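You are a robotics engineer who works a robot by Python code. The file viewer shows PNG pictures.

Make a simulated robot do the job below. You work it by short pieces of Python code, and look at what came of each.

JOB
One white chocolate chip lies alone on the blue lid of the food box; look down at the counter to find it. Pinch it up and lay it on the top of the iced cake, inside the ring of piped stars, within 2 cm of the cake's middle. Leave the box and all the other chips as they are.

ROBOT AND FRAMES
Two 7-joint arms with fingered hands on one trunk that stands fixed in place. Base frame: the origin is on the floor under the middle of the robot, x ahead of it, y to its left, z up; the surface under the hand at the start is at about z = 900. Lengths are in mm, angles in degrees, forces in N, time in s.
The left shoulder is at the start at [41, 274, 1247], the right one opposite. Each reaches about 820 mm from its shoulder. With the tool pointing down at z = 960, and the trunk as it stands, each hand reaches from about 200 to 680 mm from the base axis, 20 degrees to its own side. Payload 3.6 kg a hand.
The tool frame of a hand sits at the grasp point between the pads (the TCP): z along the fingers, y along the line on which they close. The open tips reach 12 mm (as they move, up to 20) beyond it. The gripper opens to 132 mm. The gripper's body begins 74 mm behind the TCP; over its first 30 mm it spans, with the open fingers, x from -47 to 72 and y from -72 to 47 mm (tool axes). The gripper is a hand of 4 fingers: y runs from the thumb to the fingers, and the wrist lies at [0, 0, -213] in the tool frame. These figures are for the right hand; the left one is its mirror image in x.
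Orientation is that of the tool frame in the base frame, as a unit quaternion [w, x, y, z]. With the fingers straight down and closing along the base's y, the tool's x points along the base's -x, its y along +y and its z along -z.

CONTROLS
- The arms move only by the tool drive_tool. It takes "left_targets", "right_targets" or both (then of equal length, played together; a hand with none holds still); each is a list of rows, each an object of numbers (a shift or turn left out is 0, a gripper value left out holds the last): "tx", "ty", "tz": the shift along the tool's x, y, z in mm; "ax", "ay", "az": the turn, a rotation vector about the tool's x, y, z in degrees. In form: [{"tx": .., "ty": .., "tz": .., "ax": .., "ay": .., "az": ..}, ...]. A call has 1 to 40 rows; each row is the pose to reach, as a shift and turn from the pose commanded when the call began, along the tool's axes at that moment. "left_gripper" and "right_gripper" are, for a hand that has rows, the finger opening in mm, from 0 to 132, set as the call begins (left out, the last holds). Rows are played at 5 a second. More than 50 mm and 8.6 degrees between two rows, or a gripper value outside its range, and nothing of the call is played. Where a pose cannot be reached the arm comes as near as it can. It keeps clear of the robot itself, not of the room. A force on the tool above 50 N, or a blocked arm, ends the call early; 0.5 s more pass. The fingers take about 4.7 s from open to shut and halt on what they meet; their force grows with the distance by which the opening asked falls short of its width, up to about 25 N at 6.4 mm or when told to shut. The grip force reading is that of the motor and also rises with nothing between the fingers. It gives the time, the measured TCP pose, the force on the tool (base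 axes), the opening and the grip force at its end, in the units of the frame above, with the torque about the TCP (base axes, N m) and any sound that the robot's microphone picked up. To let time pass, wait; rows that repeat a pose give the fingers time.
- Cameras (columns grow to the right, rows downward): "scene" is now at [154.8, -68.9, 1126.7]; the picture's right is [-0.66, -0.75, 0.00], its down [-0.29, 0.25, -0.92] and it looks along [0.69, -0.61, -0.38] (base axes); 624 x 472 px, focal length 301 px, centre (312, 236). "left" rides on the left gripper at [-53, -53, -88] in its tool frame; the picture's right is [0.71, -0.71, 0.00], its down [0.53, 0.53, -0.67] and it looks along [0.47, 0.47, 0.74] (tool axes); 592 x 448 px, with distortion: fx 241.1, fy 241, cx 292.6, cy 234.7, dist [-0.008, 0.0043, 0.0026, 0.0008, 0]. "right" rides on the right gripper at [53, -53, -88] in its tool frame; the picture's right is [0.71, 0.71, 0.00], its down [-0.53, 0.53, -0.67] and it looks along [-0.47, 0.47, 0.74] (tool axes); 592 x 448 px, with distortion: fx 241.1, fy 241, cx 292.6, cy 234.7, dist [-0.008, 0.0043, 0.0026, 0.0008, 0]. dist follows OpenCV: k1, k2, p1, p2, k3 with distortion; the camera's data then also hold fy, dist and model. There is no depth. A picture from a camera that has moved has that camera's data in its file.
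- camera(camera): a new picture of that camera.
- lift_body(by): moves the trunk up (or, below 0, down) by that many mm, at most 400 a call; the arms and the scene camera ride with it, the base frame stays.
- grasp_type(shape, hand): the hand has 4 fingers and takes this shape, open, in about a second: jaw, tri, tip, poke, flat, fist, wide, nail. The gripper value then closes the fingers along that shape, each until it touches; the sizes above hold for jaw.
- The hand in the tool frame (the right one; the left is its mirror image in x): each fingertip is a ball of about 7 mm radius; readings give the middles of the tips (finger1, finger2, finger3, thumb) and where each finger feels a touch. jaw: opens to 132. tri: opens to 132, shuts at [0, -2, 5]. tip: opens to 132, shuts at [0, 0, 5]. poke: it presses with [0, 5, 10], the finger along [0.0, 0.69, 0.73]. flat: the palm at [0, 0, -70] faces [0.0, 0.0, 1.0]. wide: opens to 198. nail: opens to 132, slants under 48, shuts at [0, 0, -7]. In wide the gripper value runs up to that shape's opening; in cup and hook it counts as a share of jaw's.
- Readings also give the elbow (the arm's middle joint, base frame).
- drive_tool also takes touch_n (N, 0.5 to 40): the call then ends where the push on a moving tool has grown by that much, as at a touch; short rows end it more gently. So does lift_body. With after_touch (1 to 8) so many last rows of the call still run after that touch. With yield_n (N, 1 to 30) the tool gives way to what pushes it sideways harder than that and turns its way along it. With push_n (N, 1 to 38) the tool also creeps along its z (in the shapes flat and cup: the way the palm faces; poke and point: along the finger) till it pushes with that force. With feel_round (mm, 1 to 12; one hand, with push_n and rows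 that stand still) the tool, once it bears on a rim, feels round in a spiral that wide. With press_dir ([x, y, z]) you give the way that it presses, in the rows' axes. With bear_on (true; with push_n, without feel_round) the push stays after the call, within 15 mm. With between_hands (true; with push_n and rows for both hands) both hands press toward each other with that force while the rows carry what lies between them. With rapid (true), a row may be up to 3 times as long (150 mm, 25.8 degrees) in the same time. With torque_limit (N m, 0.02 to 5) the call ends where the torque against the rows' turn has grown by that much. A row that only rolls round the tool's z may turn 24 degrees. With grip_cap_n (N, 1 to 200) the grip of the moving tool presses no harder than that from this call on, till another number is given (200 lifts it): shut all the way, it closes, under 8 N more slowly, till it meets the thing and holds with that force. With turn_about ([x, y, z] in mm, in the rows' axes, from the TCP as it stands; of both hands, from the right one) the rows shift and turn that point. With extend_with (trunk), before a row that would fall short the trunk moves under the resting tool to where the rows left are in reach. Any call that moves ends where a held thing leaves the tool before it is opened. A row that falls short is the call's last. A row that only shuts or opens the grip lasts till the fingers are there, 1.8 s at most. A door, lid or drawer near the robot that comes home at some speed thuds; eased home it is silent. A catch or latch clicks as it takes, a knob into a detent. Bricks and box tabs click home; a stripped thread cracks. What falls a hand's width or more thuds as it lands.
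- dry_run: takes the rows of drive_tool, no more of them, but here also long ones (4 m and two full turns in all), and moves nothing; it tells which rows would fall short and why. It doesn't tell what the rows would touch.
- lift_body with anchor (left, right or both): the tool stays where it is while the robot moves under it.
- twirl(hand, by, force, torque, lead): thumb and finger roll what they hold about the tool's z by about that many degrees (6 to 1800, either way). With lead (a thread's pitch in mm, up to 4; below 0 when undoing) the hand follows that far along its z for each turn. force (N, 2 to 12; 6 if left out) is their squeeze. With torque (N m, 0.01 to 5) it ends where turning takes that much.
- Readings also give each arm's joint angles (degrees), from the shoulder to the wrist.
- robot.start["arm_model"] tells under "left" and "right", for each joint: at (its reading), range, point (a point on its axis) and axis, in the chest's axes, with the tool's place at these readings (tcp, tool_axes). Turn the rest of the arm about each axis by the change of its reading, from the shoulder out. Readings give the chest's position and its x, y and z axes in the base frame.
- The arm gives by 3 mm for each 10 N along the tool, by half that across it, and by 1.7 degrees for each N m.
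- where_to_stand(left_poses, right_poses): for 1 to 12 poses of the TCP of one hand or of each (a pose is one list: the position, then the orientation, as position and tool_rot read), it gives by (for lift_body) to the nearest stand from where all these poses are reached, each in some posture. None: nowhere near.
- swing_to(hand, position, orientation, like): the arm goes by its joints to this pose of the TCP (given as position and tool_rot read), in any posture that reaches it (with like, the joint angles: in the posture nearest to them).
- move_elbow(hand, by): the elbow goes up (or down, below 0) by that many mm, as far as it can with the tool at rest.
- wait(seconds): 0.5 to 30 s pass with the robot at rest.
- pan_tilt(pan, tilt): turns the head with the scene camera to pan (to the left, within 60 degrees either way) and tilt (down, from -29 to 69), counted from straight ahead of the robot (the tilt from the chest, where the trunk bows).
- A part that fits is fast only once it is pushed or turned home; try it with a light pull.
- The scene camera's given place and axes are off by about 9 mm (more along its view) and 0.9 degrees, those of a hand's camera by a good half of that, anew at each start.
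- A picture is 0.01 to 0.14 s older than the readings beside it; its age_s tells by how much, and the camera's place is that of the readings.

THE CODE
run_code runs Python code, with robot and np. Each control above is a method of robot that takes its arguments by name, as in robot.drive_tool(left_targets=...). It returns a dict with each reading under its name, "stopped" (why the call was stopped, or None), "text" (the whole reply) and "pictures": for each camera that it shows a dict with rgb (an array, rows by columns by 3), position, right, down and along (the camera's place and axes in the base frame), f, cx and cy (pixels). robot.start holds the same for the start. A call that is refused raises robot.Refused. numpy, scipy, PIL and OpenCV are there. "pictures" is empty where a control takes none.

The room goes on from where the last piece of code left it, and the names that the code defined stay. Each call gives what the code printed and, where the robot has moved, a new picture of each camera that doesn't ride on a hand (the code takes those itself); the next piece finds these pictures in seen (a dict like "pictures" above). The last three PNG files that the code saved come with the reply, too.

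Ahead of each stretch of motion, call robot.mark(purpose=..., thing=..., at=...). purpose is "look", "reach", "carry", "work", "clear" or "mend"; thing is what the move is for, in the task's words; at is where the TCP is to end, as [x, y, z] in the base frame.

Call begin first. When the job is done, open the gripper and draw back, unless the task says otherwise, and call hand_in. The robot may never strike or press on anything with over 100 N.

Request:
begin()

```text
The code runs in /workdir/runs/start0.
time: 0.0
left_position: [419.2, -10.9, 1179.2]
left_tool_rot: [-0.001, -0.001, 1.0, 0.001]
left_force: [-0.5, 0.3, 0.1]
left_ft_torque: [0.02, -0.05, -0.01]
left_opening: 131.9
left_gripper_force: 0.1
left_shape: jaw
left_fingertips: [[-72.8, -0.1, 4.6], [0.0, 73.0, 4.7], [72.7, -0.4, 5.6], [0.0, -73.6, 4.8]]
left_joint angles: [113.1, 27.6, -78.3, 80.8, -65.5, 91.5, -13.1]
left_elbow: [326.9, 263.5, 1374.7]
right_position: [292.8, -368.8, 1250.2]
right_tool_rot: [-0.001, 0.0, 1.0, 0.001]
right_force: [-1.1, -0.7, -1.1]
right_ft_torque: [0.0, 0.0, 0.01]
right_opening: 131.9
right_gripper_force: 0.0
right_shape: jaw
right_fingertips: [[71.7, 0.3, 4.7], [-0.5, 71.8, 5.2], [-71.9, 0.4, 4.9], [0.1, -72.9, 5.2]]
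right_joint angles: [10.4, 138.1, 10.8, 115.3, -37.8, 86.6, 117.4]
right_elbow: [28.0, -487.9, 1458.7]
trunk travel left (down, up): [-496.0, 180.0]
chest position: [3.6, 1.0, 1219.1]
chest axes: [[0.9999, -0.0002, -0.0114], [0.0002, 1.0, 0.0], [0.0114, 0.0, 0.9999]]
head pan, tilt: [-41.2, 22.5]
at 0 s; pictures: scene
```

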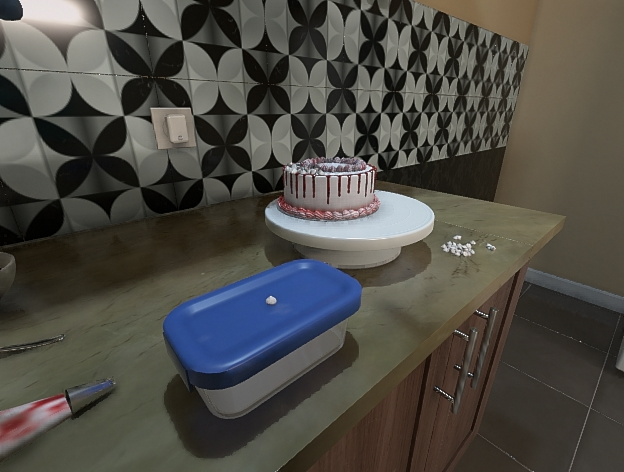

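```python
from PIL import Image
import json
print({k:v for k,v in robot.start.items() if k not in ('pictures','text')})
P={}
for c in ['scene','left','right']:
    r=robot.camera(camera=c)
    p=r['pictures'][c]; P[c]=p
    print(c,{k:v for k,v in p.items() if k!='rgb'})
    im=Image.fromarray(p['rgb']); im.resize((im.width*2,im.height*2),Image.LANCZOS).save(f'{c}0.png')
```

```text
{'stopped': None, 'time': 0.0, 'left_position': [419.2, -10.9, 1179.2], 'left_tool_rot': [-0.001, -0.001, 1.0, 0.001], 'left_force': [-0.5, 0.3, 0.1], 'left_ft_torque': [0.02, -0.05, -0.01], 'left_opening': 131.9, 'left_gripper_force': 0.1, 'left_shape': 'jaw', 'left_fingertips': [[-72.8, -0.1, 4.6], [0.0, 73.0, 4.7], [72.7, -0.4, 5.6], [0.0, -73.6, 4.8]], 'left_joint angles': [113.1, 27.6, -78.3, 80.8, -65.5, 91.5, -13.1], 'left_elbow': [326.9, 263.5, 1374.7], 'right_position': [292.8, -368.8, 1250.2], 'right_tool_rot': [-0.001, 0.0, 1.0, 0.001], 'right_force': [-1.1, -0.7, -1.1], 'right_ft_torque': [0.0, 0.0, 0.01], 'right_opening': 131.9, 'right_gripper_force': 0.0, 'right_shape': 'jaw', 'right_fingertips': [[71.7, 0.3, 4.7], [-0.5, 71.8, 5.2], [-71.9, 0.4, 4.9], [0.1, -72.9, 5.2]], 'right_joint angles': [10.4, 138.1, 10.8, 115.3, -37.8, 86.6, 117.4], 'right_elbow': [28.0, -487.9, 1458.7], 'trunk travel left (down, up)': [-496.0, 180.0], 'chest position': [3.6, 1.0, 1219.1], 'chest axes': [[0.9999, -0.0002, -0.0114], [0.0002, 1.0, 0.0], [0.0114, 0.0, 0.9999]], 'head pan, tilt': [-41.2, 22.5], 'arm_model': {'left': {'at': [113.14, 27.59, -78.28, 80.81, -65.5, 91.48, -13.07], 'range': [[-66.0, 170.0], [-23.0, 147.0], [-147.0, 147.0], [2.0, 144.0], [-164.0, 164.0], [-115.0, 115.0], [-172.0, 172.0]], 'point': [[19.1, 214.6, 1.5], [37.6, 274.4, 28.2], [122.2, 279.8, 67.9], [322.1, 263.5, 159.1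], [368.6, 180.1, 174.1], [412.9, -10.6, 179.7], [413.5, -10.6, 124.7]], 'axis': [[0.0002, -0.9554, -0.2955], [-0.3936, -0.2717, 0.8782], [-0.9041, -0.0582, -0.4233], [0.4192, 0.071, -0.9051], [-0.226, 0.9737, -0.0283], [0.974, 0.2264, 0.0106], [-0.0109, 0.0001, 0.9999]], 'slides': [False, False, False, False, False, False, False], 'tcp': [415.2, -10.6, -33.2], 'tool_axes': [[-0.9999, -0.0003, -0.0109], [-0.0003, 1.0, -0.0001], [0.0109, -0.0001, -0.9999]]}, 'right': {'at': [10.44, 138.15, 10.83, 115.33, -37.83, 86.56, 117.41], 'range': [[-66.0, 170.0], [-23.0, 147.0], [-147.0, 147.0], [2.0, 144.0], [-164.0, 164.0], [-115.0, 115.0], [-172.0, 172.0]], 'point': [[19.1, -214.5, 1.5], [22.8, -282.5, 1.8], [14.0, -345.1, 70.8], [20.9, -485.8, 240.2], [111.8, -458.7, 258.7], [285.4, -368.6, 249.0], [286.0, -368.6, 194.0]], 'axis': [[-0.0002, -0.9553, 0.2956], [-0.9833, -0.0535, -0.1738], [-0.0937, -0.6697, 0.7367], [-0.3379, 0.7174, 0.6092], [0.8866, 0.4599, -0.0498], [-0.4606, 0.8876, -0.0043], [0.0109, 0.0009, -0.9999]], 'slides': [False, False, False, False, False, False, False], 'tcp': [287.7, -368.4, 36.1], 'tool_axes': [[-0.9999, -0.0003, -0.0109], [-0.0003, 1.0, 0.0009], [0.0109, 0.0009, -0.9999]]}}}
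scene {'position': array([ 154.8,  -68.9, 1126.7]), 'right': array([-6.583e-01, -7.527e-01,  4.000e-04]), 'down': array([-0.2891,  0.2523, -0.9234]), 'along': array([ 0.695 , -0.608 , -0.3838]), 'f': 300.7, 'cx': 312.0, 'cy': 236.0, 'age_s': 0.102}
left {'position': array([ 471.1,  -64.4, 1267.4]), 'right': array([-7.061e-01, -7.081e-01,  5.000e-04]), 'down': array([-0.5262,  0.5253,  0.6687]), 'along': array([-0.4738,  0.472 , -0.7436]), 'f': 241.1, 'cx': 292.6, 'cy': 234.7, 'fy': 241.0, 'dist': array([-0.008 ,  0.0043,  0.0026,  0.0008,  0.    ]), 'model': 'radial', 'age_s': 0.1}
right {'position': array([ 240.1, -422.9, 1338.5]), 'right': array([-0.7076,  0.7066,  0.0011]), 'down': array([0.5261, 0.5257, 0.6685]), 'along': array([ 0.4718,  0.4736, -0.7437]), 'f': 241.1, 'cx': 292.6, 'cy': 234.7, 'fy': 241.0, 'dist': array([-0.008 ,  0.0043,  0.0026,  0.0008,  0.    ]), 'model': 'radial', 'age_s': 0.103}
at 0 s; pictures: scene0.png, left0.png, right0.png
```

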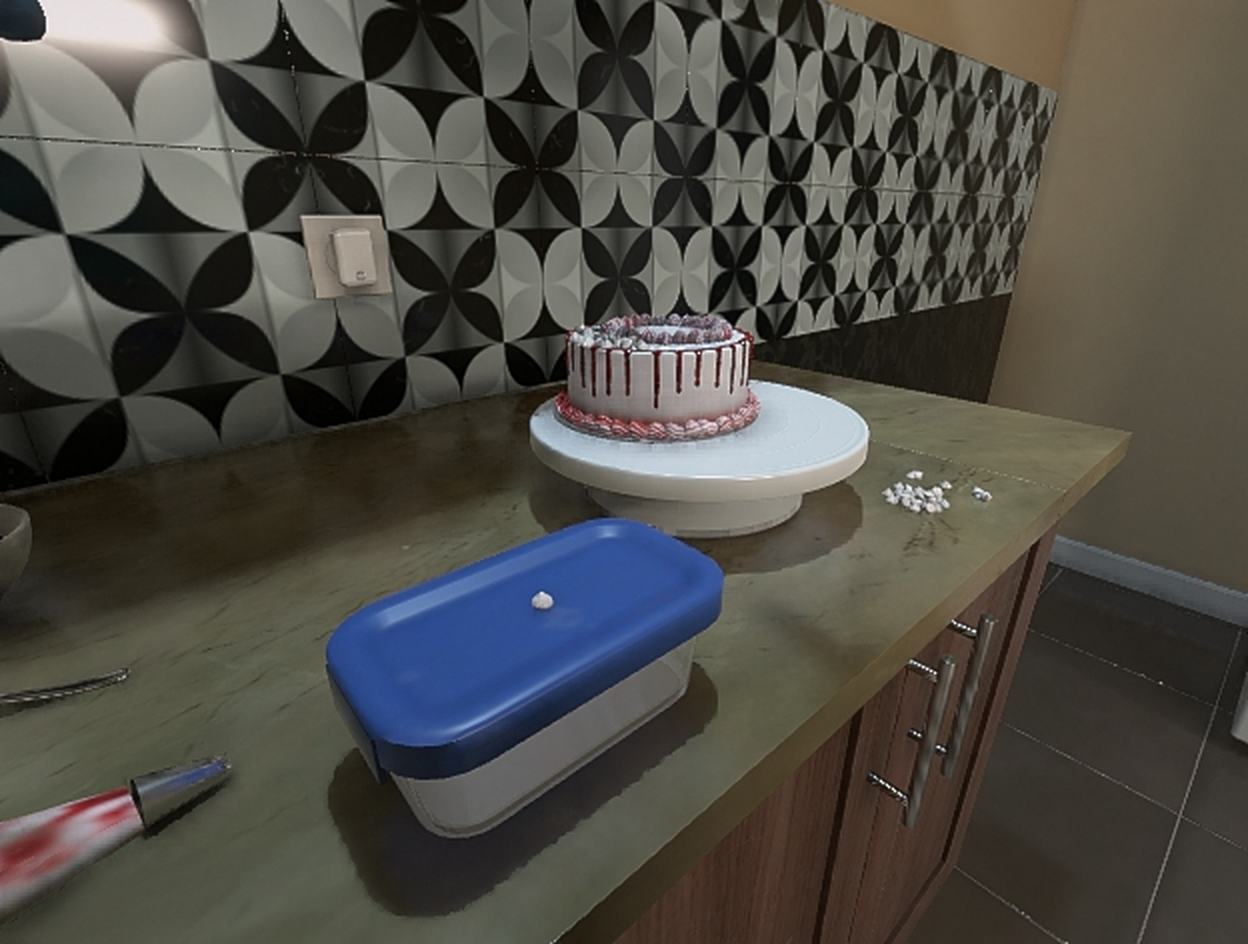

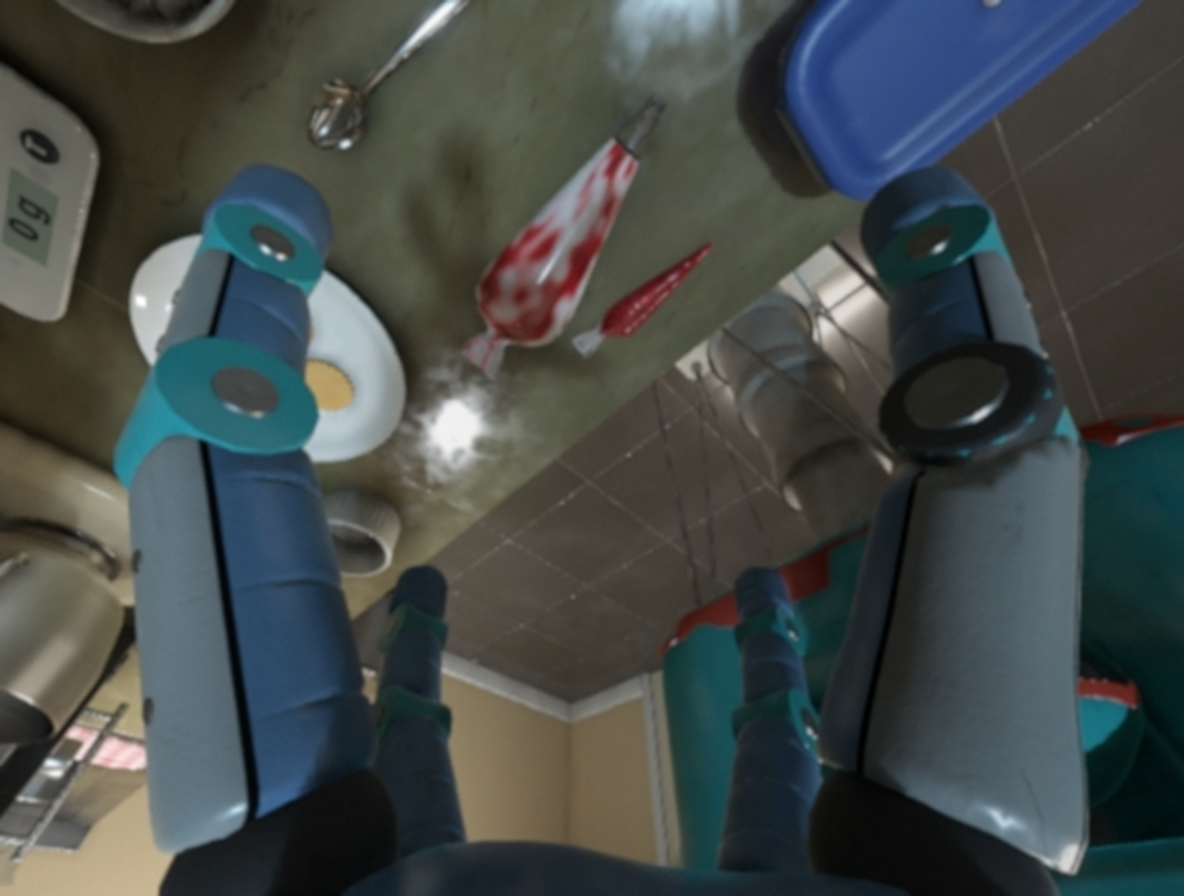

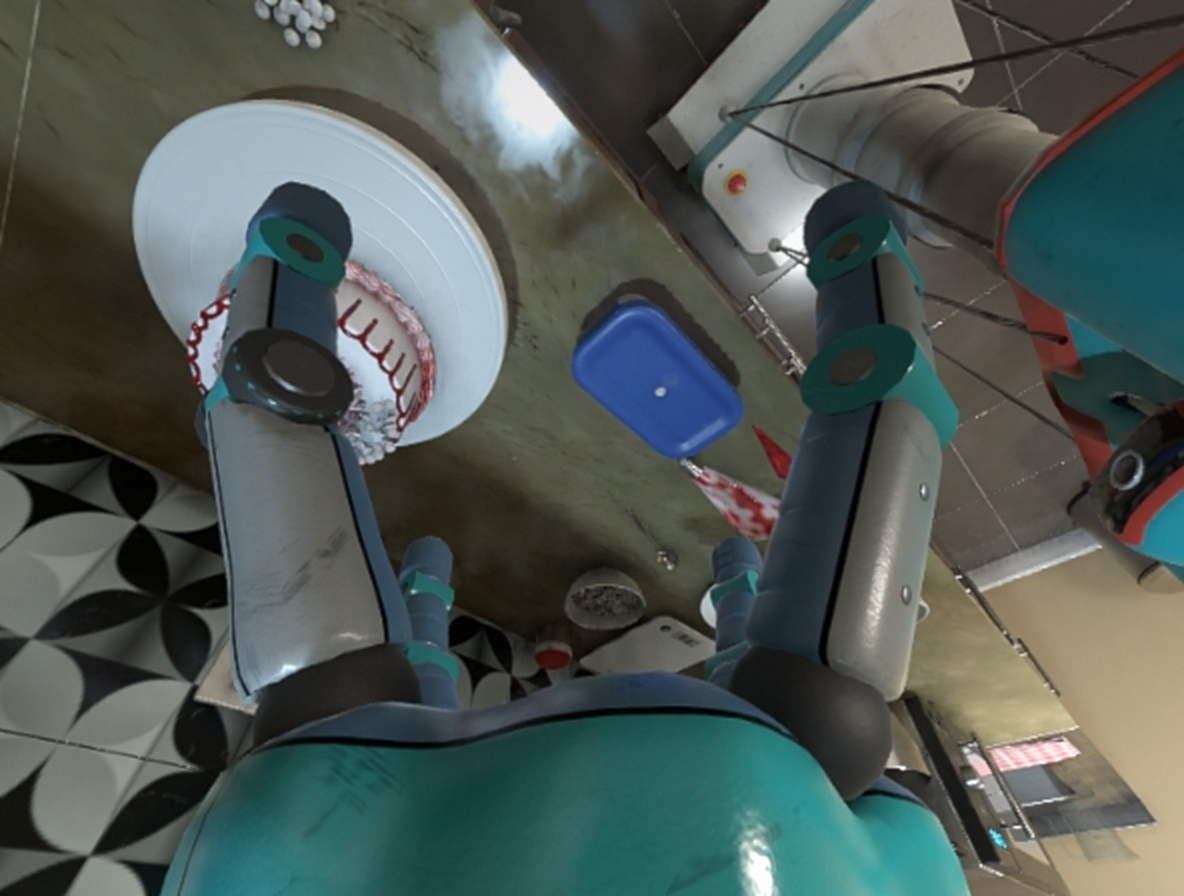

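```python
import cv2
from scipy.spatial.transform import Rotation as Rot
def ray(p,u,v):
    if 'dist' in p:
        K=np.array([[p['f'],0,p['cx']],[0,p['fy'],p['cy']],[0,0,1]])
        x,y=cv2.undistortPoints(np.array([[[u,v]]],float),K,np.array(p['dist']))[0,0]
    else:
        x,y=(u-p['cx'])/p['f'],(v-p['cy'])/p['f']
    d=p['right']*x+p['down']*y+p['along']
    return np.array(p['position'],float),d/np.linalg.norm(d)
def proj(p,X):
    X=np.atleast_2d(np.array(X,float))-p['position']
    c=np.stack([X@p['right'],X@p['down'],X@p['along']],1)
    K=np.array([[p['f'],0,p['cx']],[0,p.get('fy',p['f']),p['cy']],[0,0,1]])
    return cv2.projectPoints(c,np.zeros(3),np.zeros(3),K,np.array(p.get('dist',np.zeros(5))))[0][:,0]
def tri(rays):
    A=np.zeros((3,3));b=np.zeros(3)
    for o,d in rays:
        M=np.eye(3)-np.outer(d,d);A+=M;b+=M@o
    X=np.linalg.solve(A,b)
    return X,[np.linalg.norm(np.cross(X-o,d)) for o,d in rays]
def onz(p,u,v,z):
    o,d=ray(p,u,v);return o+d*(z-o[2])/d[2]
def crop(p,box,s,name):
    im=Image.fromarray(p['rgb']).crop(box); im.resize((im.width*s,im.height*s),Image.BICUBIC).save(name)
rs=[ray(P['scene'],270.7,300),ray(P['right'],329.7,195.5),ray(P['left'],495.3,0)]
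print(tri(rs),tri(rs[:2]),tri(rs[1:]))
crop(P['scene'],(255,140,445,280),6,'a.png')
crop(P['right'],(60,40,270,250),5,'b.png')
crop(P['scene'],(250,280,290,320),20,'c.png')
```

```text
(array([ 358.02387392, -200.96482812,  964.45265849]), [np.float64(5.139801691491581), np.float64(5.323417991306538), np.float64(6.021184579761738)]) (array([ 364.61094736, -200.33114714,  957.61894941]), [np.float64(0.7956893432750538), np.float64(0.7956893432750415)]) (array([ 356.90669221, -204.14361964,  967.86078154]), [np.float64(4.5941095974027215), np.float64(4.594109597402604)])
at 0 s; pictures: a.png, b.png, c.png
```

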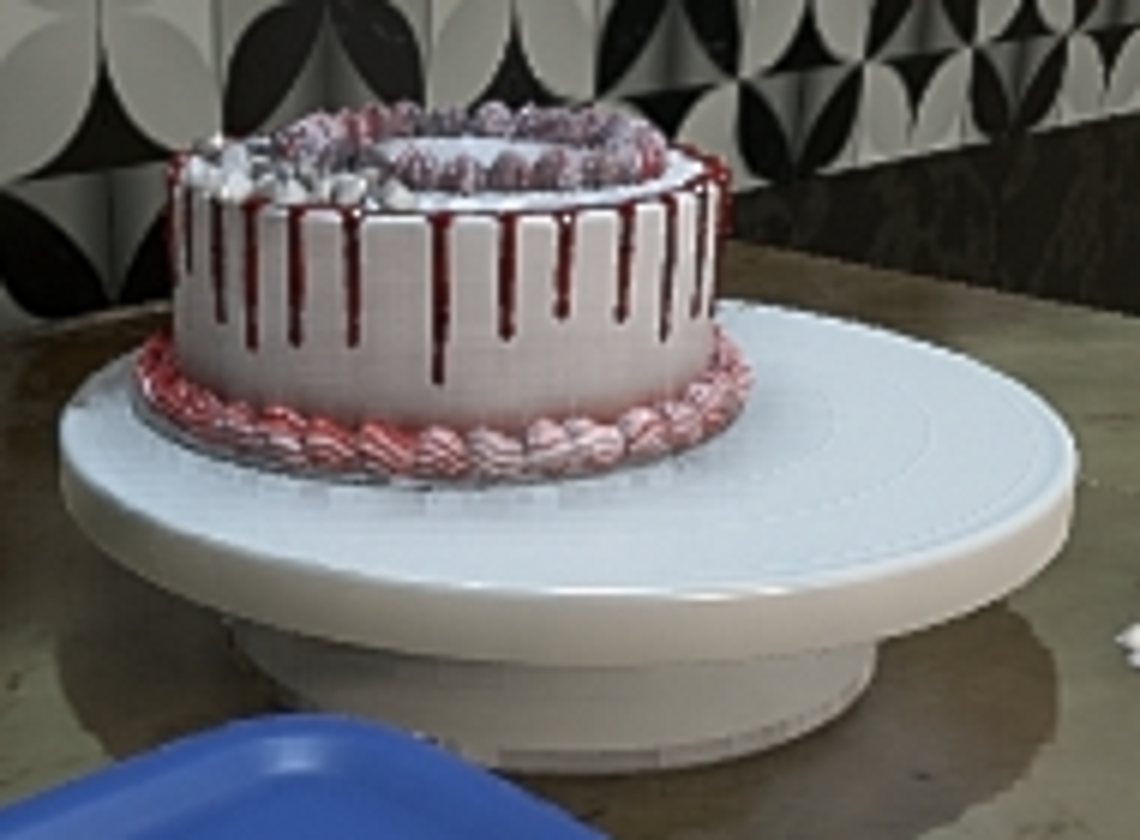

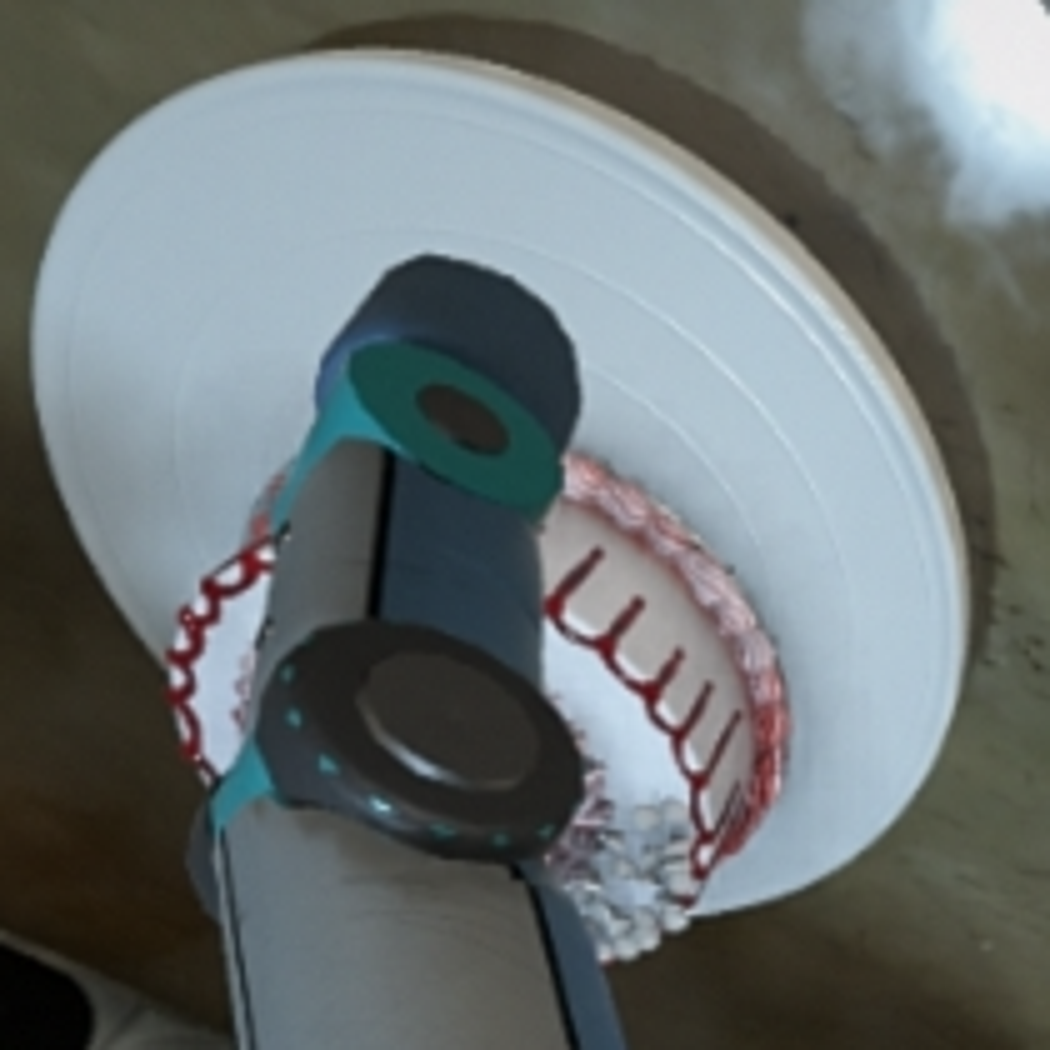

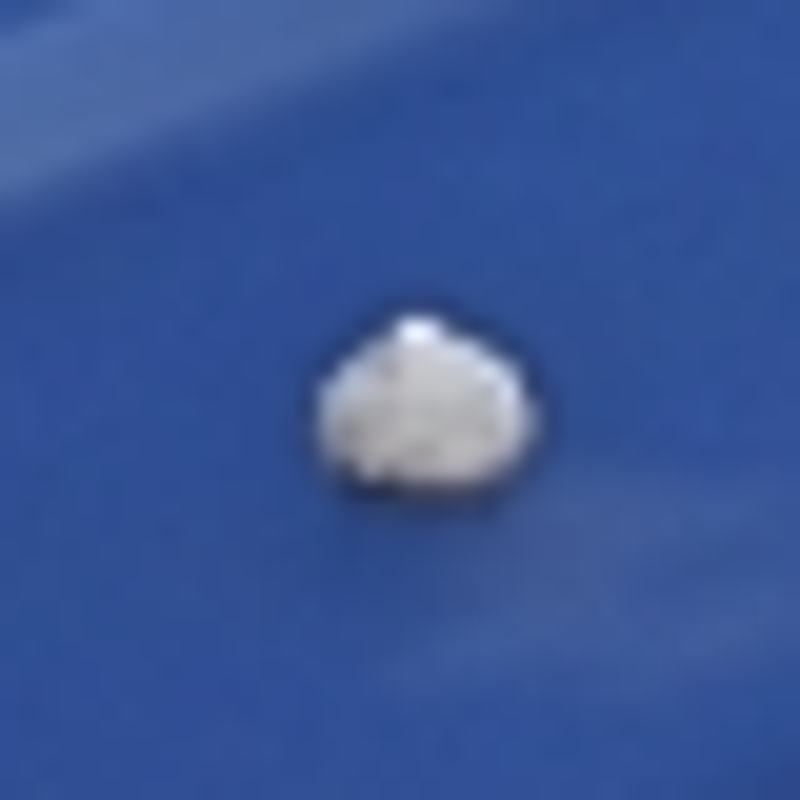

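```python
from scipy.optimize import least_squares
rp=np.array([(270,545),(205,595),(170,680),(190,750),(550,610),(610,665),(655,715),(700,790),(700,860)])/5+[60,40]
sp=np.array([(172,165),(215,195),(250,203),(350,213),(440,217),(510,217),(565,212),(628,205),(700,185),(725,165)])/6+[255,140]
th=np.linspace(0,2*np.pi,1441)
def circ(q): return np.stack([q[0]+q[3]*np.cos(th),q[1]+q[3]*np.sin(th),q[2]+0*th],1)
def res(q,obs):
    out=[]
    for p,pts in obs:
        c=proj(p,circ(q))
        out+=[np.min(np.linalg.norm(c-(x-.5),axis=1)) for x in pts]
    return out
s=least_squares(res,[470,-400,1020,75],args=([(P['right'],rp),(P['scene'],sp)],),diff_step=1e-4);print(s.x,s.fun.round(1))
cake=s.x
for uv in [(290,150),(668,150),(480,175),(480,120)]:
    print(onz(P['scene'],uv[0]/6+255,uv[1]/6+140,cake[2]+5))
for uv in [(165,335),(200,378),(362,285),(305,259)]:
    print('box',onz(P['scene'],*uv,960))
def q_of(R):
    q=Rot.from_matrix(R).as_quat();return [q[3],q[0],q[1],q[2]]
def R_of(q): return Rot.from_quat([q[1],q[2],q[3],q[0]]).as_matrix()
R0=np.diag([-1.,1,-1])
for yaw in [0,-45,45,90,-90]:
    R=Rot.from_euler('z',yaw,degrees=True).as_matrix()@R0
    r=robot.where_to_stand(right_poses=[[360,-201,965]+q_of(R),[360,-201,1080]+q_of(R),[cake[0],cake[1],1080]+q_of(R),[cake[0],cake[1],1030]+q_of(R)])
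    print(yaw,r['text'])
```

```text
[ 527.45794224 -433.30330033 1038.04395401   73.82543916] [1.8 0.7 0.8 1.8 0.2 1.2 1.2 0.1 1.2 2.5 0.8 0.6 0.  0.1 0.1 0.3 0.3 0.2
 2.8]
[ 549.52637587 -394.81903642 1043.04395401]
[ 480.09385892 -474.60125835 1043.04395401]
[ 486.96973271 -407.04197088 1043.04395401]
[ 554.04790814 -474.61398783 1043.04395401]
box [ 378.10633491 -106.93292868  960.        ]
box [ 318.1789568  -111.28657533  960.        ]
box [ 322.81830134 -284.8545789   960.        ]
box [ 407.25420669 -278.42381777  960.        ]
0 by: 0.0
-45 by: 0.0
45 by: 0.0
90 by: 0.0
-90 by: 0.0
at 0 s; pictures: scene
```

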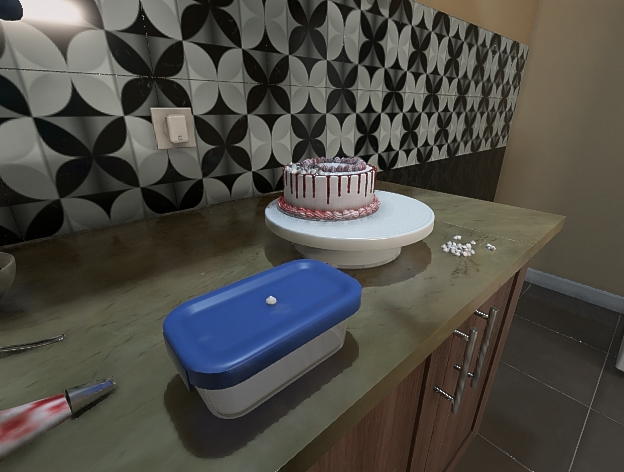

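```python
last=robot.start
def pose(r=None):
    r=r or last
    return np.array(r['right_position'],float),R_of(r['right_tool_rot'])
def rows_for(pts,Rs=None,base=None):
    p0,Rc=base or pose()
    out=[]
    for i,p in enumerate(pts):
        t=Rc.T@(np.array(p,float)-p0)
        a=np.zeros(3) if Rs is None else Rot.from_matrix(Rc.T@Rs[i]).as_rotvec(degrees=True)
        out.append(dict(tx=float(t[0]),ty=float(t[1]),tz=float(t[2]),ax=float(a[0]),ay=float(a[1]),az=float(a[2])))
    return out
def show(r):
    for k in ['time','stopped','right_position','right_tool_rot','right_force','right_opening','right_gripper_force','right_fingertips','right_joint angles','right_elbow']:
        print(k,r.get(k))
    print([ (k,v) for k,v in r.items() if 'touch' in k or 'sound' in k])
r=robot.dry_run(right_targets=rows_for([[360,-201,1030],[360,-201,960],[360,-201,1000],[430,-300,1090],[527,-433,1090],[527,-433,1040],[527,-433,1120]]))
print(r['text'])
```

```text
right hand would fall short: row 1, 2, 3, 4, 5, 6, 7 (row 1: joint 1, 2 at its end (1 is at the shoulder); short by 49.0 mm and 0.0 degrees; another posture of the arm reaches the last pose; with extend_with the robot looks for a place from which the rows are in reach)
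right fingertips at the last pose, as now bent (base frame): [[454.0, -433.0, 1117.0], [526.0, -361.0, 1117.0], [598.0, -433.0, 1116.0], [526.0, -506.0, 1116.0]]
at 0 s; pictures: scene
```

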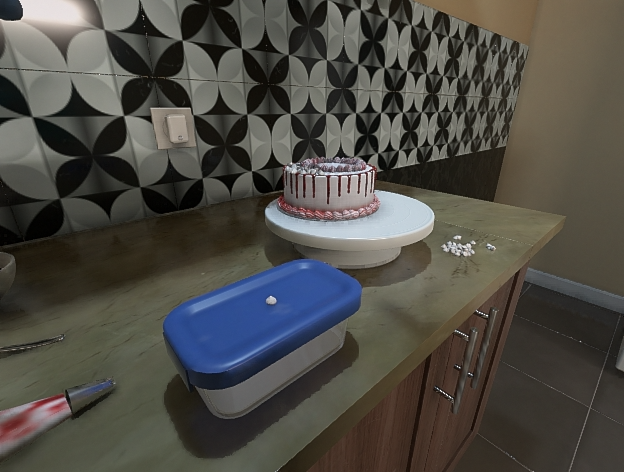

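```python
M=robot.start['arm_model']['right']
q0=np.array(M['at']);rng=np.array(M['range']);pts_=np.array(M['point']);ax_=np.array(M['axis'])
Cp=np.array(robot.start['chest position']);CR=np.array(robot.start['chest axes']).T
def fk(q,all=False):
    R=np.eye(3);t=np.zeros(3);J=[]
    for i in range(7):
        J.append(R@pts_[i]+t)
        Ri=Rot.from_rotvec(ax_[i]/np.linalg.norm(ax_[i])*np.radians(q[i]-q0[i])).as_matrix()
        t=t+R@(pts_[i]-Ri@pts_[i]);R=R@Ri
    p=CR@(R@np.array(M['tcp'])+t)+Cp;Rt=CR@R@np.array(M['tool_axes']).T
    if all: return p,Rt,np.array(J)@CR.T+Cp
    return p,Rt
print(fk(q0,True))
def ik(p,R,qs,w=0.01):
    def f(q):
        a,b=fk(q)
        return np.r_[a-p,3*Rot.from_matrix(b@R.T).as_rotvec(degrees=True),w*(q-qs)]
    s=least_squares(f,np.clip(qs,rng[:,0]+1,rng[:,1]-1),bounds=(rng[:,0],rng[:,1]))
    return s.x,np.linalg.norm(s.fun[:6])
np.set_printoptions(suppress=True,precision=1,linewidth=160)
rs_=np.random.RandomState(0)
for tgt in [[360,-201,1030],[527,-433,1040]]:
    sols=[]
    for k in range(30):
        qs=q0 if k==0 else rs_.uniform(rng[:,0],rng[:,1])
        q,e=ik(np.array(tgt),R0,qs)
        if e<1: sols.append(q)
    sols.sort(key=lambda q:np.abs(q-q0).max())
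    print(tgt)
    for q in sols: print(q,fk(q,True)[2][3],np.abs(q-q0).max().round())
```

```text
(array([ 291.60909, -367.45754, 1251.91661]), array([[-9.99924330e-01, -8.97100000e-05, -4.99770000e-04],
       [-1.00020000e-04,  1.00000006e+00,  8.97820000e-04],
       [ 4.99950000e-04,  9.03330000e-04, -9.99924270e-01]]), array([[  22.67229, -213.50382, 1220.38211],
       [  26.36174, -281.50456, 1220.6399 ],
       [  18.3367 , -344.1028 , 1289.73332],
       [  27.13903, -484.80418, 1459.03772],
       [ 118.24626, -457.72236, 1476.49961],
       [ 291.73634, -367.65708, 1464.82154],
       [ 291.70928, -367.6572 , 1409.8202 ]]))
[360, -201, 1030]
[ 89.8  63.9 -83.9 125.8 -84.   77.9 169.2] [ 278.8 -472.9 1300.2] 95.0
[ 110.7   62.  -109.3  125.7  -77.    61.2  166.2] [ 271.6 -442.6 1375.7] 120.0
[ 104.2   63.4 -101.3  125.8  100.5  -66.6  -12.5] [ 274.3 -455.  1352.3] 153.0
[  62.1   54.   -49.4  125.1   86.3 -103.8  -10.3] [ 281.3 -471.5 1176.3] 190.0
[  53.9   46.3  -38.3  124.7   81.2 -115.   -11.6] [ 278.7 -452.8 1125.3] 202.0
[  53.9   46.3  -38.3  124.7   81.2 -115.   -11.6] [ 278.7 -452.8 1125.3] 202.0
[527, -433, 1040]
[  53.6   53.9  -22.7   74.8 -115.8  112.8  107.1] [ 260.8 -487.3 1153.1] 84.0
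[  52.6   51.7  -18.9   74.7 -119.4  115.   105.8] [ 263.2 -481.2 1144.1] 86.0
[ 102.2   68.8 -116.6   75.6  -61.3   69.7  105.8] [ 255.5 -483.1 1339.7] 127.0
[ 104.2   68.1 -120.3   75.6  -59.    68.2  104.8] [ 256.8 -478.8 1345.9] 131.0
[116.6  16.1 147.   75.   53.1  64.6  41.5] [ 332.3 -248.1 1360.7] 136.0
[116.6  16.2 147.   75.   53.1  64.6  41.5] [ 332.3 -248.1 1360.7] 136.0
[ 94.6  -0.4 103.2  75.9  92.6  93.8  32.4] [ 348.5 -206.  1234.9] 139.0
[90.7 -1.1 96.7 75.9 97.5 98.1 32.7] [ 348.2 -208.5 1216.2] 139.0
[ 87.4  -1.3  91.1  75.9 101.8 101.6  33.4] [ 347.4 -212.2 1200.6] 140.0
[ 81.1  -0.8  80.5  75.9 110.2 108.3  35.3] [ 344.7 -223.2 1172.2] 148.0
[ 116.6   59.1 -147.    75.   -37.7   57.8   94.5] [ 270.4 -435.3 1386.6] 158.0
[ 74.5   1.   69.2  75.8 120.1 115.   38.8] [ 340.1 -240.6 1144.4] 158.0
[ 74.5   1.   69.2  75.8 120.1 115.   38.8] [ 340.1 -240.5 1144.4] 158.0
[ 77.6  70.5 -74.6  75.8  97.3 -86.6 -68.6] [ 248.6 -510.9 1266.5] 186.0
[  54.9   56.3  -27.1   74.9   68.1 -110.2  -71.7] [ 258.4 -493.5 1163.7] 197.0
[ 113.2   62.6 -138.6   75.2  134.5  -61.   -81.4] [ 265.1 -451.7 1374.7] 199.0
[  52.6   51.7  -19.    74.7   60.7 -115.   -74.2] [ 263.1 -481.4 1144.2] 202.0
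[ 116.6   16.2  147.    75.  -126.9  -64.6 -138.5] [ 332.3 -248.1 1360.7] 256.0
[  74.5    1.    69.3   75.8  -59.9 -115.  -141.3] [ 340.2 -240.4 1144.5] 259.0
at 0 s; pictures: none, as the robot has not moved
```

```python
def Ry(yaw): return Rot.from_euler('z',yaw,degrees=True).as_matrix()@R0
for yaw in [20]:
  for seed in [[90,64,-84,126,-84,78,150],[75,60,-65,126,-88,90,150],[105,64,-100,126,-80,66,150]]:
    qt,e=ik(np.array([360,-201,1040]),Ry(yaw),np.array(seed,float));print(qt,e)
    for s in np.linspace(0,1,9):
        p,R,J=fk(q0+(qt-q0)*s,True)
        print(round(s,2),p,'z',R[:,2].round(2)*100,'elbow',J[3])
for yaw in [0,20,45]:
  for way in [[[360,-201,1040]],[[400,-370,1200],[400,-260,1100],[360,-201,1040]],[[320,-370,1120],[360,-201,1040]],[[450,-330,1200],[360,-201,1040]]]:
    r=robot.dry_run(right_targets=rows_for(way,[Ry(yaw)]*len(way)))
    print(yaw,way,r['text'].split('\n')[0])
```

```text
[ 90.9  64.3 -83.2 125.8 -82.5  78.7 148.9] 0.00011653766691329192
0.0 [ 291.6 -367.5 1251.9] z [  -0.    0. -100.] elbow [  27.1 -484.8 1459. ]
0.12 [ 297.7 -397.6 1230.4] z [  5.   9. -99.] elbow [  18.9 -523.3 1420.1]
0.25 [ 309.1 -407.3 1198.4] z [  7.  18. -98.] elbow [  27.9 -553.2 1377.7]
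0.38 [ 325.2 -395.8 1162.6] z [  6.  24. -97.] elbow [  53.4 -571.9 1337.7]
0.5 [ 342.4 -365.9 1128.9] z [  3.  28. -96.] elbow [  92.3 -578.  1305.3]
0.62 [ 356.  -323.4 1100.1] z [ -1.  28. -96.] elbow [ 139.9 -570.6 1284.6]
0.75 [ 363.  -276.4 1076.5] z [ -4.  23. -97.] elbow [ 190.4 -549.8 1277.9]
0.88 [ 363.3 -233.2 1056.8] z [ -4.  13. -99.] elbow [ 237.9 -516.7 1285.4]
1.0 [ 360. -201. 1040.] z [   0.   -0. -100.] elbow [ 277.  -473.2 1305.6]
[ 75.8  61.  -64.8 125.5 -87.1  91.3 150. ] 6.445544251503924e-05
0.0 [ 291.6 -367.5 1251.9] z [  -0.    0. -100.] elbow [  27.1 -484.8 1459. ]
0.12 [ 294.9 -397.8 1229.4] z [   3.    7. -100.] elbow [  22.5 -524.  1419.4]
0.25 [ 303.2 -410.  1197.1] z [  3.  14. -99.] elbow [  32.5 -554.1 1375.7]
0.38 [ 316.3 -403.3 1161. ] z [  2.  19. -98.] elbow [  56.9 -573.4 1332.8]
0.5 [ 331.9 -379.3 1126.3] z [ -1.  22. -98.] elbow [  93.4 -580.2 1294.7]
0.62 [ 346.4 -341.8 1096.3] z [ -4.  21. -98.] elbow [ 138.6 -573.8 1265.3]
0.75 [ 356.8 -295.9 1072.4] z [ -6.  17. -98.] elbow [ 188.2 -554.3 1246.7]
0.88 [ 361.3 -247.2 1054.1] z [ -5.  10. -99.] elbow [ 237.3 -522.3 1240. ]
1.0 [ 360. -201. 1040.] z [   0.   -0. -100.] elbow [ 281.4 -479.4 1244.9]
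[ 104.9   64.  -100.2  125.8  -78.    67.8  146.9] 0.0002583986895398287
0.0 [ 291.6 -367.5 1251.9] z [  -0.    0. -100.] elbow [  27.1 -484.8 1459. ]
0.12 [ 300.5 -397.2 1230.6] z [  7.  12. -99.] elbow [  16.3 -524.2 1419. ]
0.25 [ 315.3 -403.4 1198.1] z [ 10.  22. -97.] elbow [  25.8 -554.3 1375.7]
0.38 [ 334.5 -385.5 1162.3] z [  9.  31. -95.] elbow [  54.1 -572.4 1336.9]
0.5 [ 352.7 -347.9 1129.5] z [  5.  35. -93.] elbow [  96.9 -576.4 1308.9]
0.62 [ 364.3 -299.5 1101.7] z [  0.  35. -94.] elbow [ 147.5 -565.7 1296.3]
0.75 [ 366.9 -252.  1078.2] z [ -4.  28. -96.] elbow [ 198.2 -540.8 1301. ]
0.88 [ 363.2 -216.4 1057.3] z [ -5.  16. -99.] elbow [ 241.6 -503.5 1322. ]
1.0 [ 360. -201. 1040.] z [   0.   -0. -100.] elbow [ 271.4 -456.5 1356.1]
0 [[360, -201, 1040]] right hand would fall short: row 1 (row 1: joint 1, 2 at its end (1 is at the shoulder); short by 45.0 mm and 0.0 degrees; another posture of the arm reaches the last pose; with extend_with the robot looks for a place from which the rows are in reach)
0 [[400, -370, 1200], [400, -260, 1100], [360, -201, 1040]] right hand would fall short: row 3 (row 3: joint 1, 2 at its end (1 is at the shoulder); short by 82.0 mm and 0.0 degrees; another posture of the arm reaches the last pose; with extend_with the robot looks for a place from which the rows are in reach)
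0 [[320, -370, 1120], [360, -201, 1040]] right hand would fall short: row 2 (row 2: joint 1, 2 at its end (1 is at the shoulder); short by 40.0 mm and 0.0 degrees; another posture of the arm reaches the last pose; with extend_with the robot looks for a place from which the rows are in reach)
0 [[450, -330, 1200], [360, -201, 1040]] right hand would fall short: row 2 (row 2: joint 1, 2 at its end (1 is at the shoulder); short by 79.0 mm and 0.0 degrees; another posture of the arm reaches the last pose; with extend_with the robot looks for a place from which the rows are in reach)
20 [[360, -201, 1040]] right hand would fall short: row 1 (row 1: joint 1, 2 at its end (1 is at the shoulder); short by 45.0 mm and 3.0 degrees; another posture of the arm reaches the last pose; with extend_with the robot looks for a place from which the rows are in reach)
20 [[400, -370, 1200], [400, -260, 1100], [360, -201, 1040]] right hand would fall short: row 3 (row 3: joint 1, 2 at its end (1 is at the shoulder); short by 82.0 mm and 0.0 degrees; another posture of the arm reaches the last pose; with extend_with the robot looks for a place from which the rows are in reach)
20 [[320, -370, 1120], [360, -201, 1040]] right hand would fall short: row 2 (row 2: joint 1, 2 at its end (1 is at the shoulder); short by 40.0 mm and 0.0 degrees; another posture of the arm reaches the last pose; with extend_with the robot looks for a place from which the rows are in reach)
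20 [[450, -330, 1200], [360, -201, 1040]] right hand would fall short: row 2 (row 2: joint 1, 2 at its end (1 is at the shoulder); short by 79.0 mm and 0.0 degrees; another posture of the arm reaches the last pose; with extend_with the robot looks for a place from which the rows are in reach)
45 [[360, -201, 1040]] right hand would fall short: row 1 (row 1: joint 1, 2 at its end (1 is at the shoulder); short by 45.0 mm and 7.0 degrees; another posture of the arm reaches the last pose; with extend_with the robot looks for a place from which the rows are in reach)
45 [[400, -370, 1200], [400, -260, 1100], [360, -201, 1040]] right hand would fall short: row 3 (row 3: joint 1, 2 at its end (1 is at the shoulder); short by 79.0 mm and 0.0 degrees; another posture of the arm reaches the last pose; with extend_with the robot looks for a place from which the rows are in reach)
45 [[320, -370, 1120], [360, -201, 1040]] right hand would fall short: row 2 (row 2: joint 1, 2 at its end (1 is at the shoulder); short by 40.0 mm and 0.0 degrees; another posture of the arm reaches the last pose; with extend_with the robot looks for a place from which the rows are in reach)
45 [[450, -330, 1200], [360, -201, 1040]] right hand would fall short: row 2 (row 2: joint 1, 2 at its end (1 is at the shoulder); short by 79.0 mm and 0.0 degrees; another posture of the arm reaches the last pose; with extend_with the robot looks for a place from which the rows are in reach)
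at 0 s; pictures: scene
```

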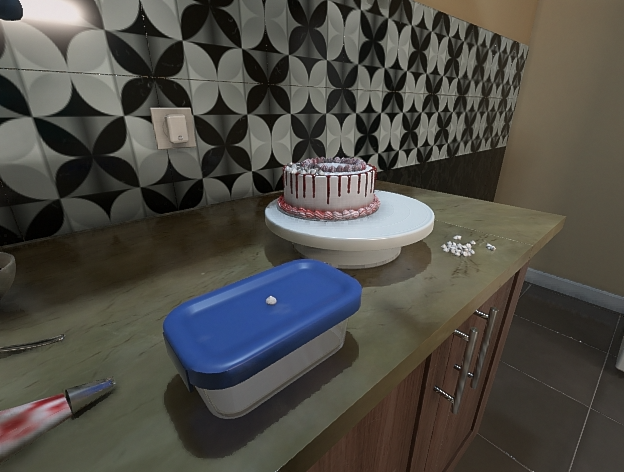

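```python
Rg=Ry(20)
qt,e=ik(np.array([360,-201,1060]),Rg,np.array([92,64,-85,126,-82,78,149.]))
robot.mark(purpose="reach",thing="white chocolate chip on the blue lid",at=[360,-201,965])
last=robot.grasp_type(shape='nail',hand='right');show(last)
last=robot.swing_to(hand='right',position=[360,-201,1060],orientation=[float(x) for x in q_of(Rg)],like=[float(x) for x in qt]);print(last['text'])
H1=robot.camera(camera='right')['pictures']['right']
crop(H1,(0,0,592,448),2,'h1.png')
```

```text
time 0.9
stopped None
right_position [290.7, -368.2, 1249.8]
right_tool_rot [-0.001, 0.0, 1.0, 0.001]
right_force [-0.4, -1.0, -0.8]
right_opening 132.0
right_gripper_force 0.0
right_fingertips [[94.3, 0.4, -8.2], [-0.5, 71.8, 5.2], [-94.2, -0.1, -8.1], [0.1, -72.9, 5.2]]
right_joint angles [10.6, 138.1, 10.7, 115.4, -37.9, 86.6, 117.5]
right_elbow [27.6, -485.2, 1458.0]
[]
time: 4.9
left_position: [419.5, -10.7, 1179.2]
left_tool_rot: [-0.001, -0.001, 1.0, 0.001]
left_force: [0.1, -0.9, 0.2]
left_ft_torque: [0.01, 0.01, 0.03]
left_opening: 131.9
left_gripper_force: 0.1
left_shape: jaw
left_fingertips: [[-72.8, -0.1, 4.6], [0.0, 73.0, 4.7], [72.7, -0.4, 5.6], [0.0, -73.6, 4.8]]
left_joint angles: [113.2, 27.6, -78.3, 80.7, -65.4, 91.6, -13.1]
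left_elbow: [326.9, 263.5, 1374.7]
right_position: [360.3, -201.3, 1059.5]
right_tool_rot: [-0.001, -0.172, 0.985, 0.0]
right_force: [-0.6, -0.7, 0.3]
right_ft_torque: [-0.01, 0.0, 0.0]
right_opening: 131.5
right_gripper_force: 0.0
right_shape: nail
right_fingertips: [[96.1, -0.2, -9.7], [-0.5, 71.8, 5.2], [-95.6, 0.6, -8.6], [0.1, -72.9, 5.2]]
right_joint angles: [92.8, 65.2, -81.2, 125.4, -79.0, 80.8, 148.4]
right_elbow: [274.3, -475.4, 1316.7]
trunk travel left (down, up): [-496.0, 180.0]
chest position: [3.9, 1.1, 1218.6]
chest axes: [[0.9999, -0.0002, -0.0117], [0.0002, 1.0, 0.0], [0.0117, 0.0, 0.9999]]
head pan, tilt: [-41.2, 22.5]
at 5 s; pictures: scene, h1.png
```

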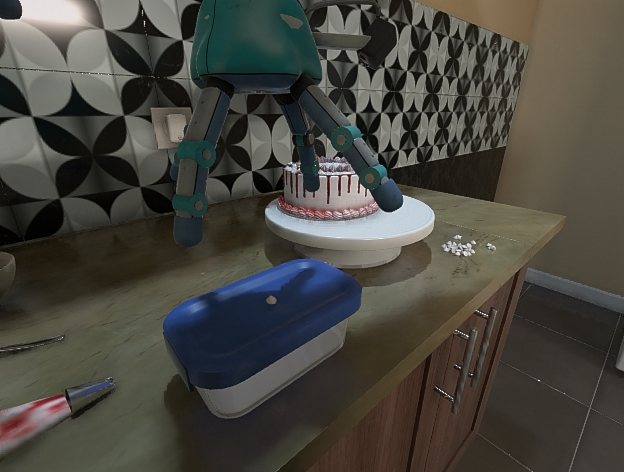

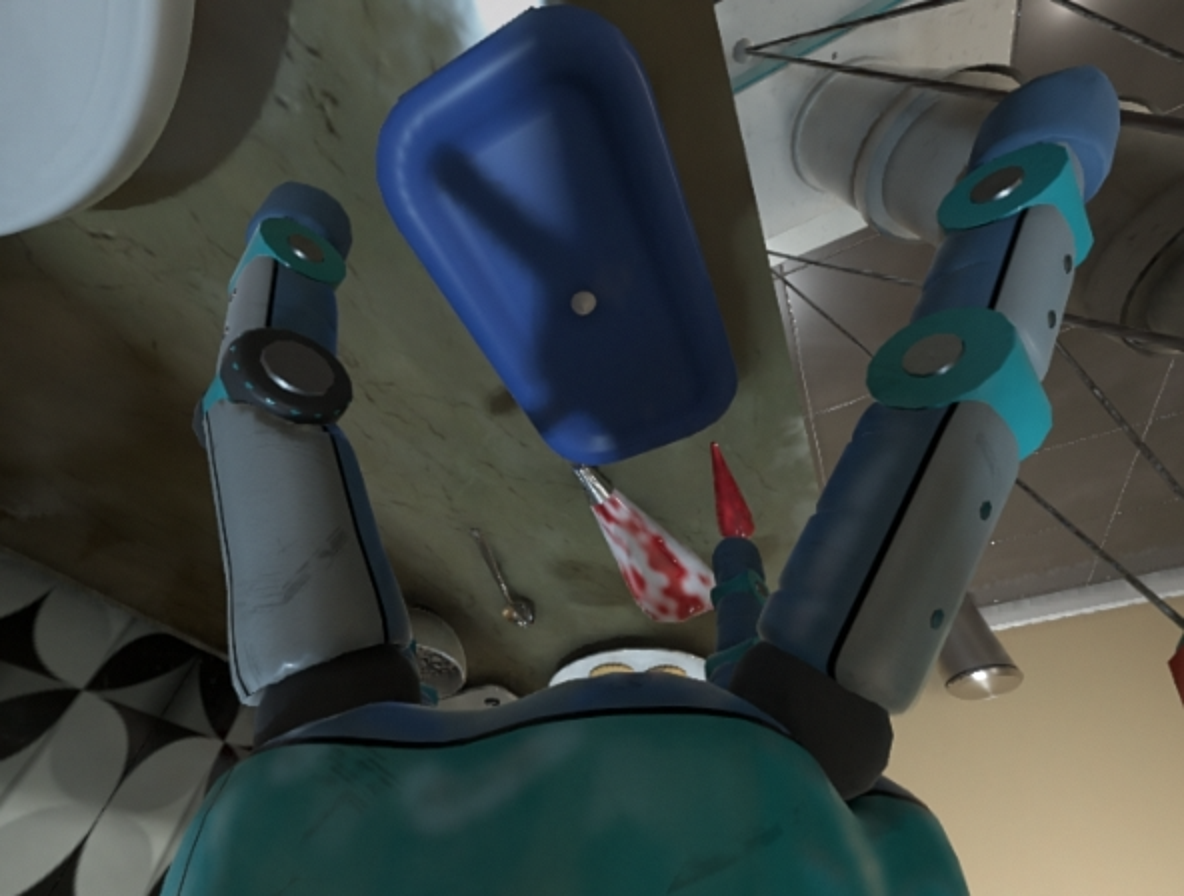

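```python
S1=seen['scene']
def blob(p,u,v,r=14):
    u=int(round(u));v=int(round(v))
    a=p['rgb'][max(v-r,0):v+r+1,u-r:u+r+1].astype(float)
    s=a[...,0]
    bg=np.median(s);hi=np.percentile(s,98)
    m=(s>bg+0.35*(hi-bg)).astype(np.uint8)
    n,l,st,c=cv2.connectedComponentsWithStats(m)
    k=1+np.argmax(st[1:,4])
    return c[k]+[u-r,max(v-r,0)],st[k]
b1=blob(H1,291.5,151);b0=blob(P['right'],330,196,7);bs=blob(P['scene'],271,300);bs1=blob(S1,271,300)
print(b1,b0,bs,bs1)
print({k:v for k,v in S1.items() if k!='rgb'})
r1=ray(H1,*b1[0]);r0=ray(P['right'],*b0[0]);r2=ray(P['scene'],*bs[0]);r3=ray(P['left'],495.3,-1)
print(r1[0],r1[1]*100)
print(tri([r1,r0]),tri([r1,r2]),tri([r1,r3]),tri([r0,r1,r2,r3]))
for z in [955,960,965,970]: print(onz(H1,*b1[0],z))
# check scene cam vs fingertips
p,R=pose()
tips=np.array(last['right_fingertips'])@R.T+p
im=cv2.resize(S1['rgb'],None,fx=3,fy=3,interpolation=cv2.INTER_CUBIC)
for t,uv in zip(tips,proj(S1,tips)):
    d=(t-S1['position'])@S1['along']
    cv2.circle(im,tuple(int(x) for x in (uv+.5)*3),int(3*7*S1['f']/d),(255,255,0),1)
Image.fromarray(im[300:1000,400:1300]).save('a.png')
im=cv2.resize(H1['rgb'],None,fx=2,fy=2,interpolation=cv2.INTER_CUBIC)
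for t,uv in zip(tips,proj(H1,tips)):
    d=(t-H1['position'])@H1['along']
    cv2.circle(im,tuple(int(x) for x in (uv+.5)*2),int(2*7*H1['f']/d),(255,255,0),1)
Image.fromarray(im).save('b.png')
```

```text
(array([291.4, 151. ]), array([  8,   9,  12,  12, 113], dtype=int32)) (array([330. , 195.2]), array([ 5,  4,  5,  5, 21], dtype=int32)) (array([270.9, 299.9]), array([ 9, 10, 11,  8, 68], dtype=int32)) (array([271. , 299.7]), array([ 9,  9, 11,  9, 71], dtype=int32))
{'position': array([ 155. ,  -68.8, 1126.2]), 'right': array([-0.7, -0.8,  0. ]), 'down': array([-0.3,  0.3, -0.9]), 'along': array([ 0.7, -0.6, -0.4]), 'f': 300.7, 'cx': 312.0, 'cy': 236.0, 'age_s': 0.114}
[ 329.3 -269.9 1149.7] [ 16.8  34.9 -92.2]
(array([ 367.6, -191.7,  942.2]), [np.float64(0.6790879690500341), np.float64(0.6790879690498799)]) (array([ 363.4, -198.5,  960. ]), [np.float64(0.5230177276322323), np.float64(0.5230177276322908)]) (array([ 358.7, -201.2,  973.3]), [np.float64(3.337687659734714), np.float64(3.3376876597347778)]) (array([ 359.4, -200.9,  964.6]), [np.float64(4.226886879724419), np.float64(3.5676547944738104), np.float64(4.630537421497595), np.float64(6.65810025274815)])
[ 364.7 -196.2  955. ]
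[ 363.8 -198.1  960. ]
[ 362.9 -200.   965. ]
[ 362.  -201.9  970. ]
at 5 s; pictures: a.png, b.png
```

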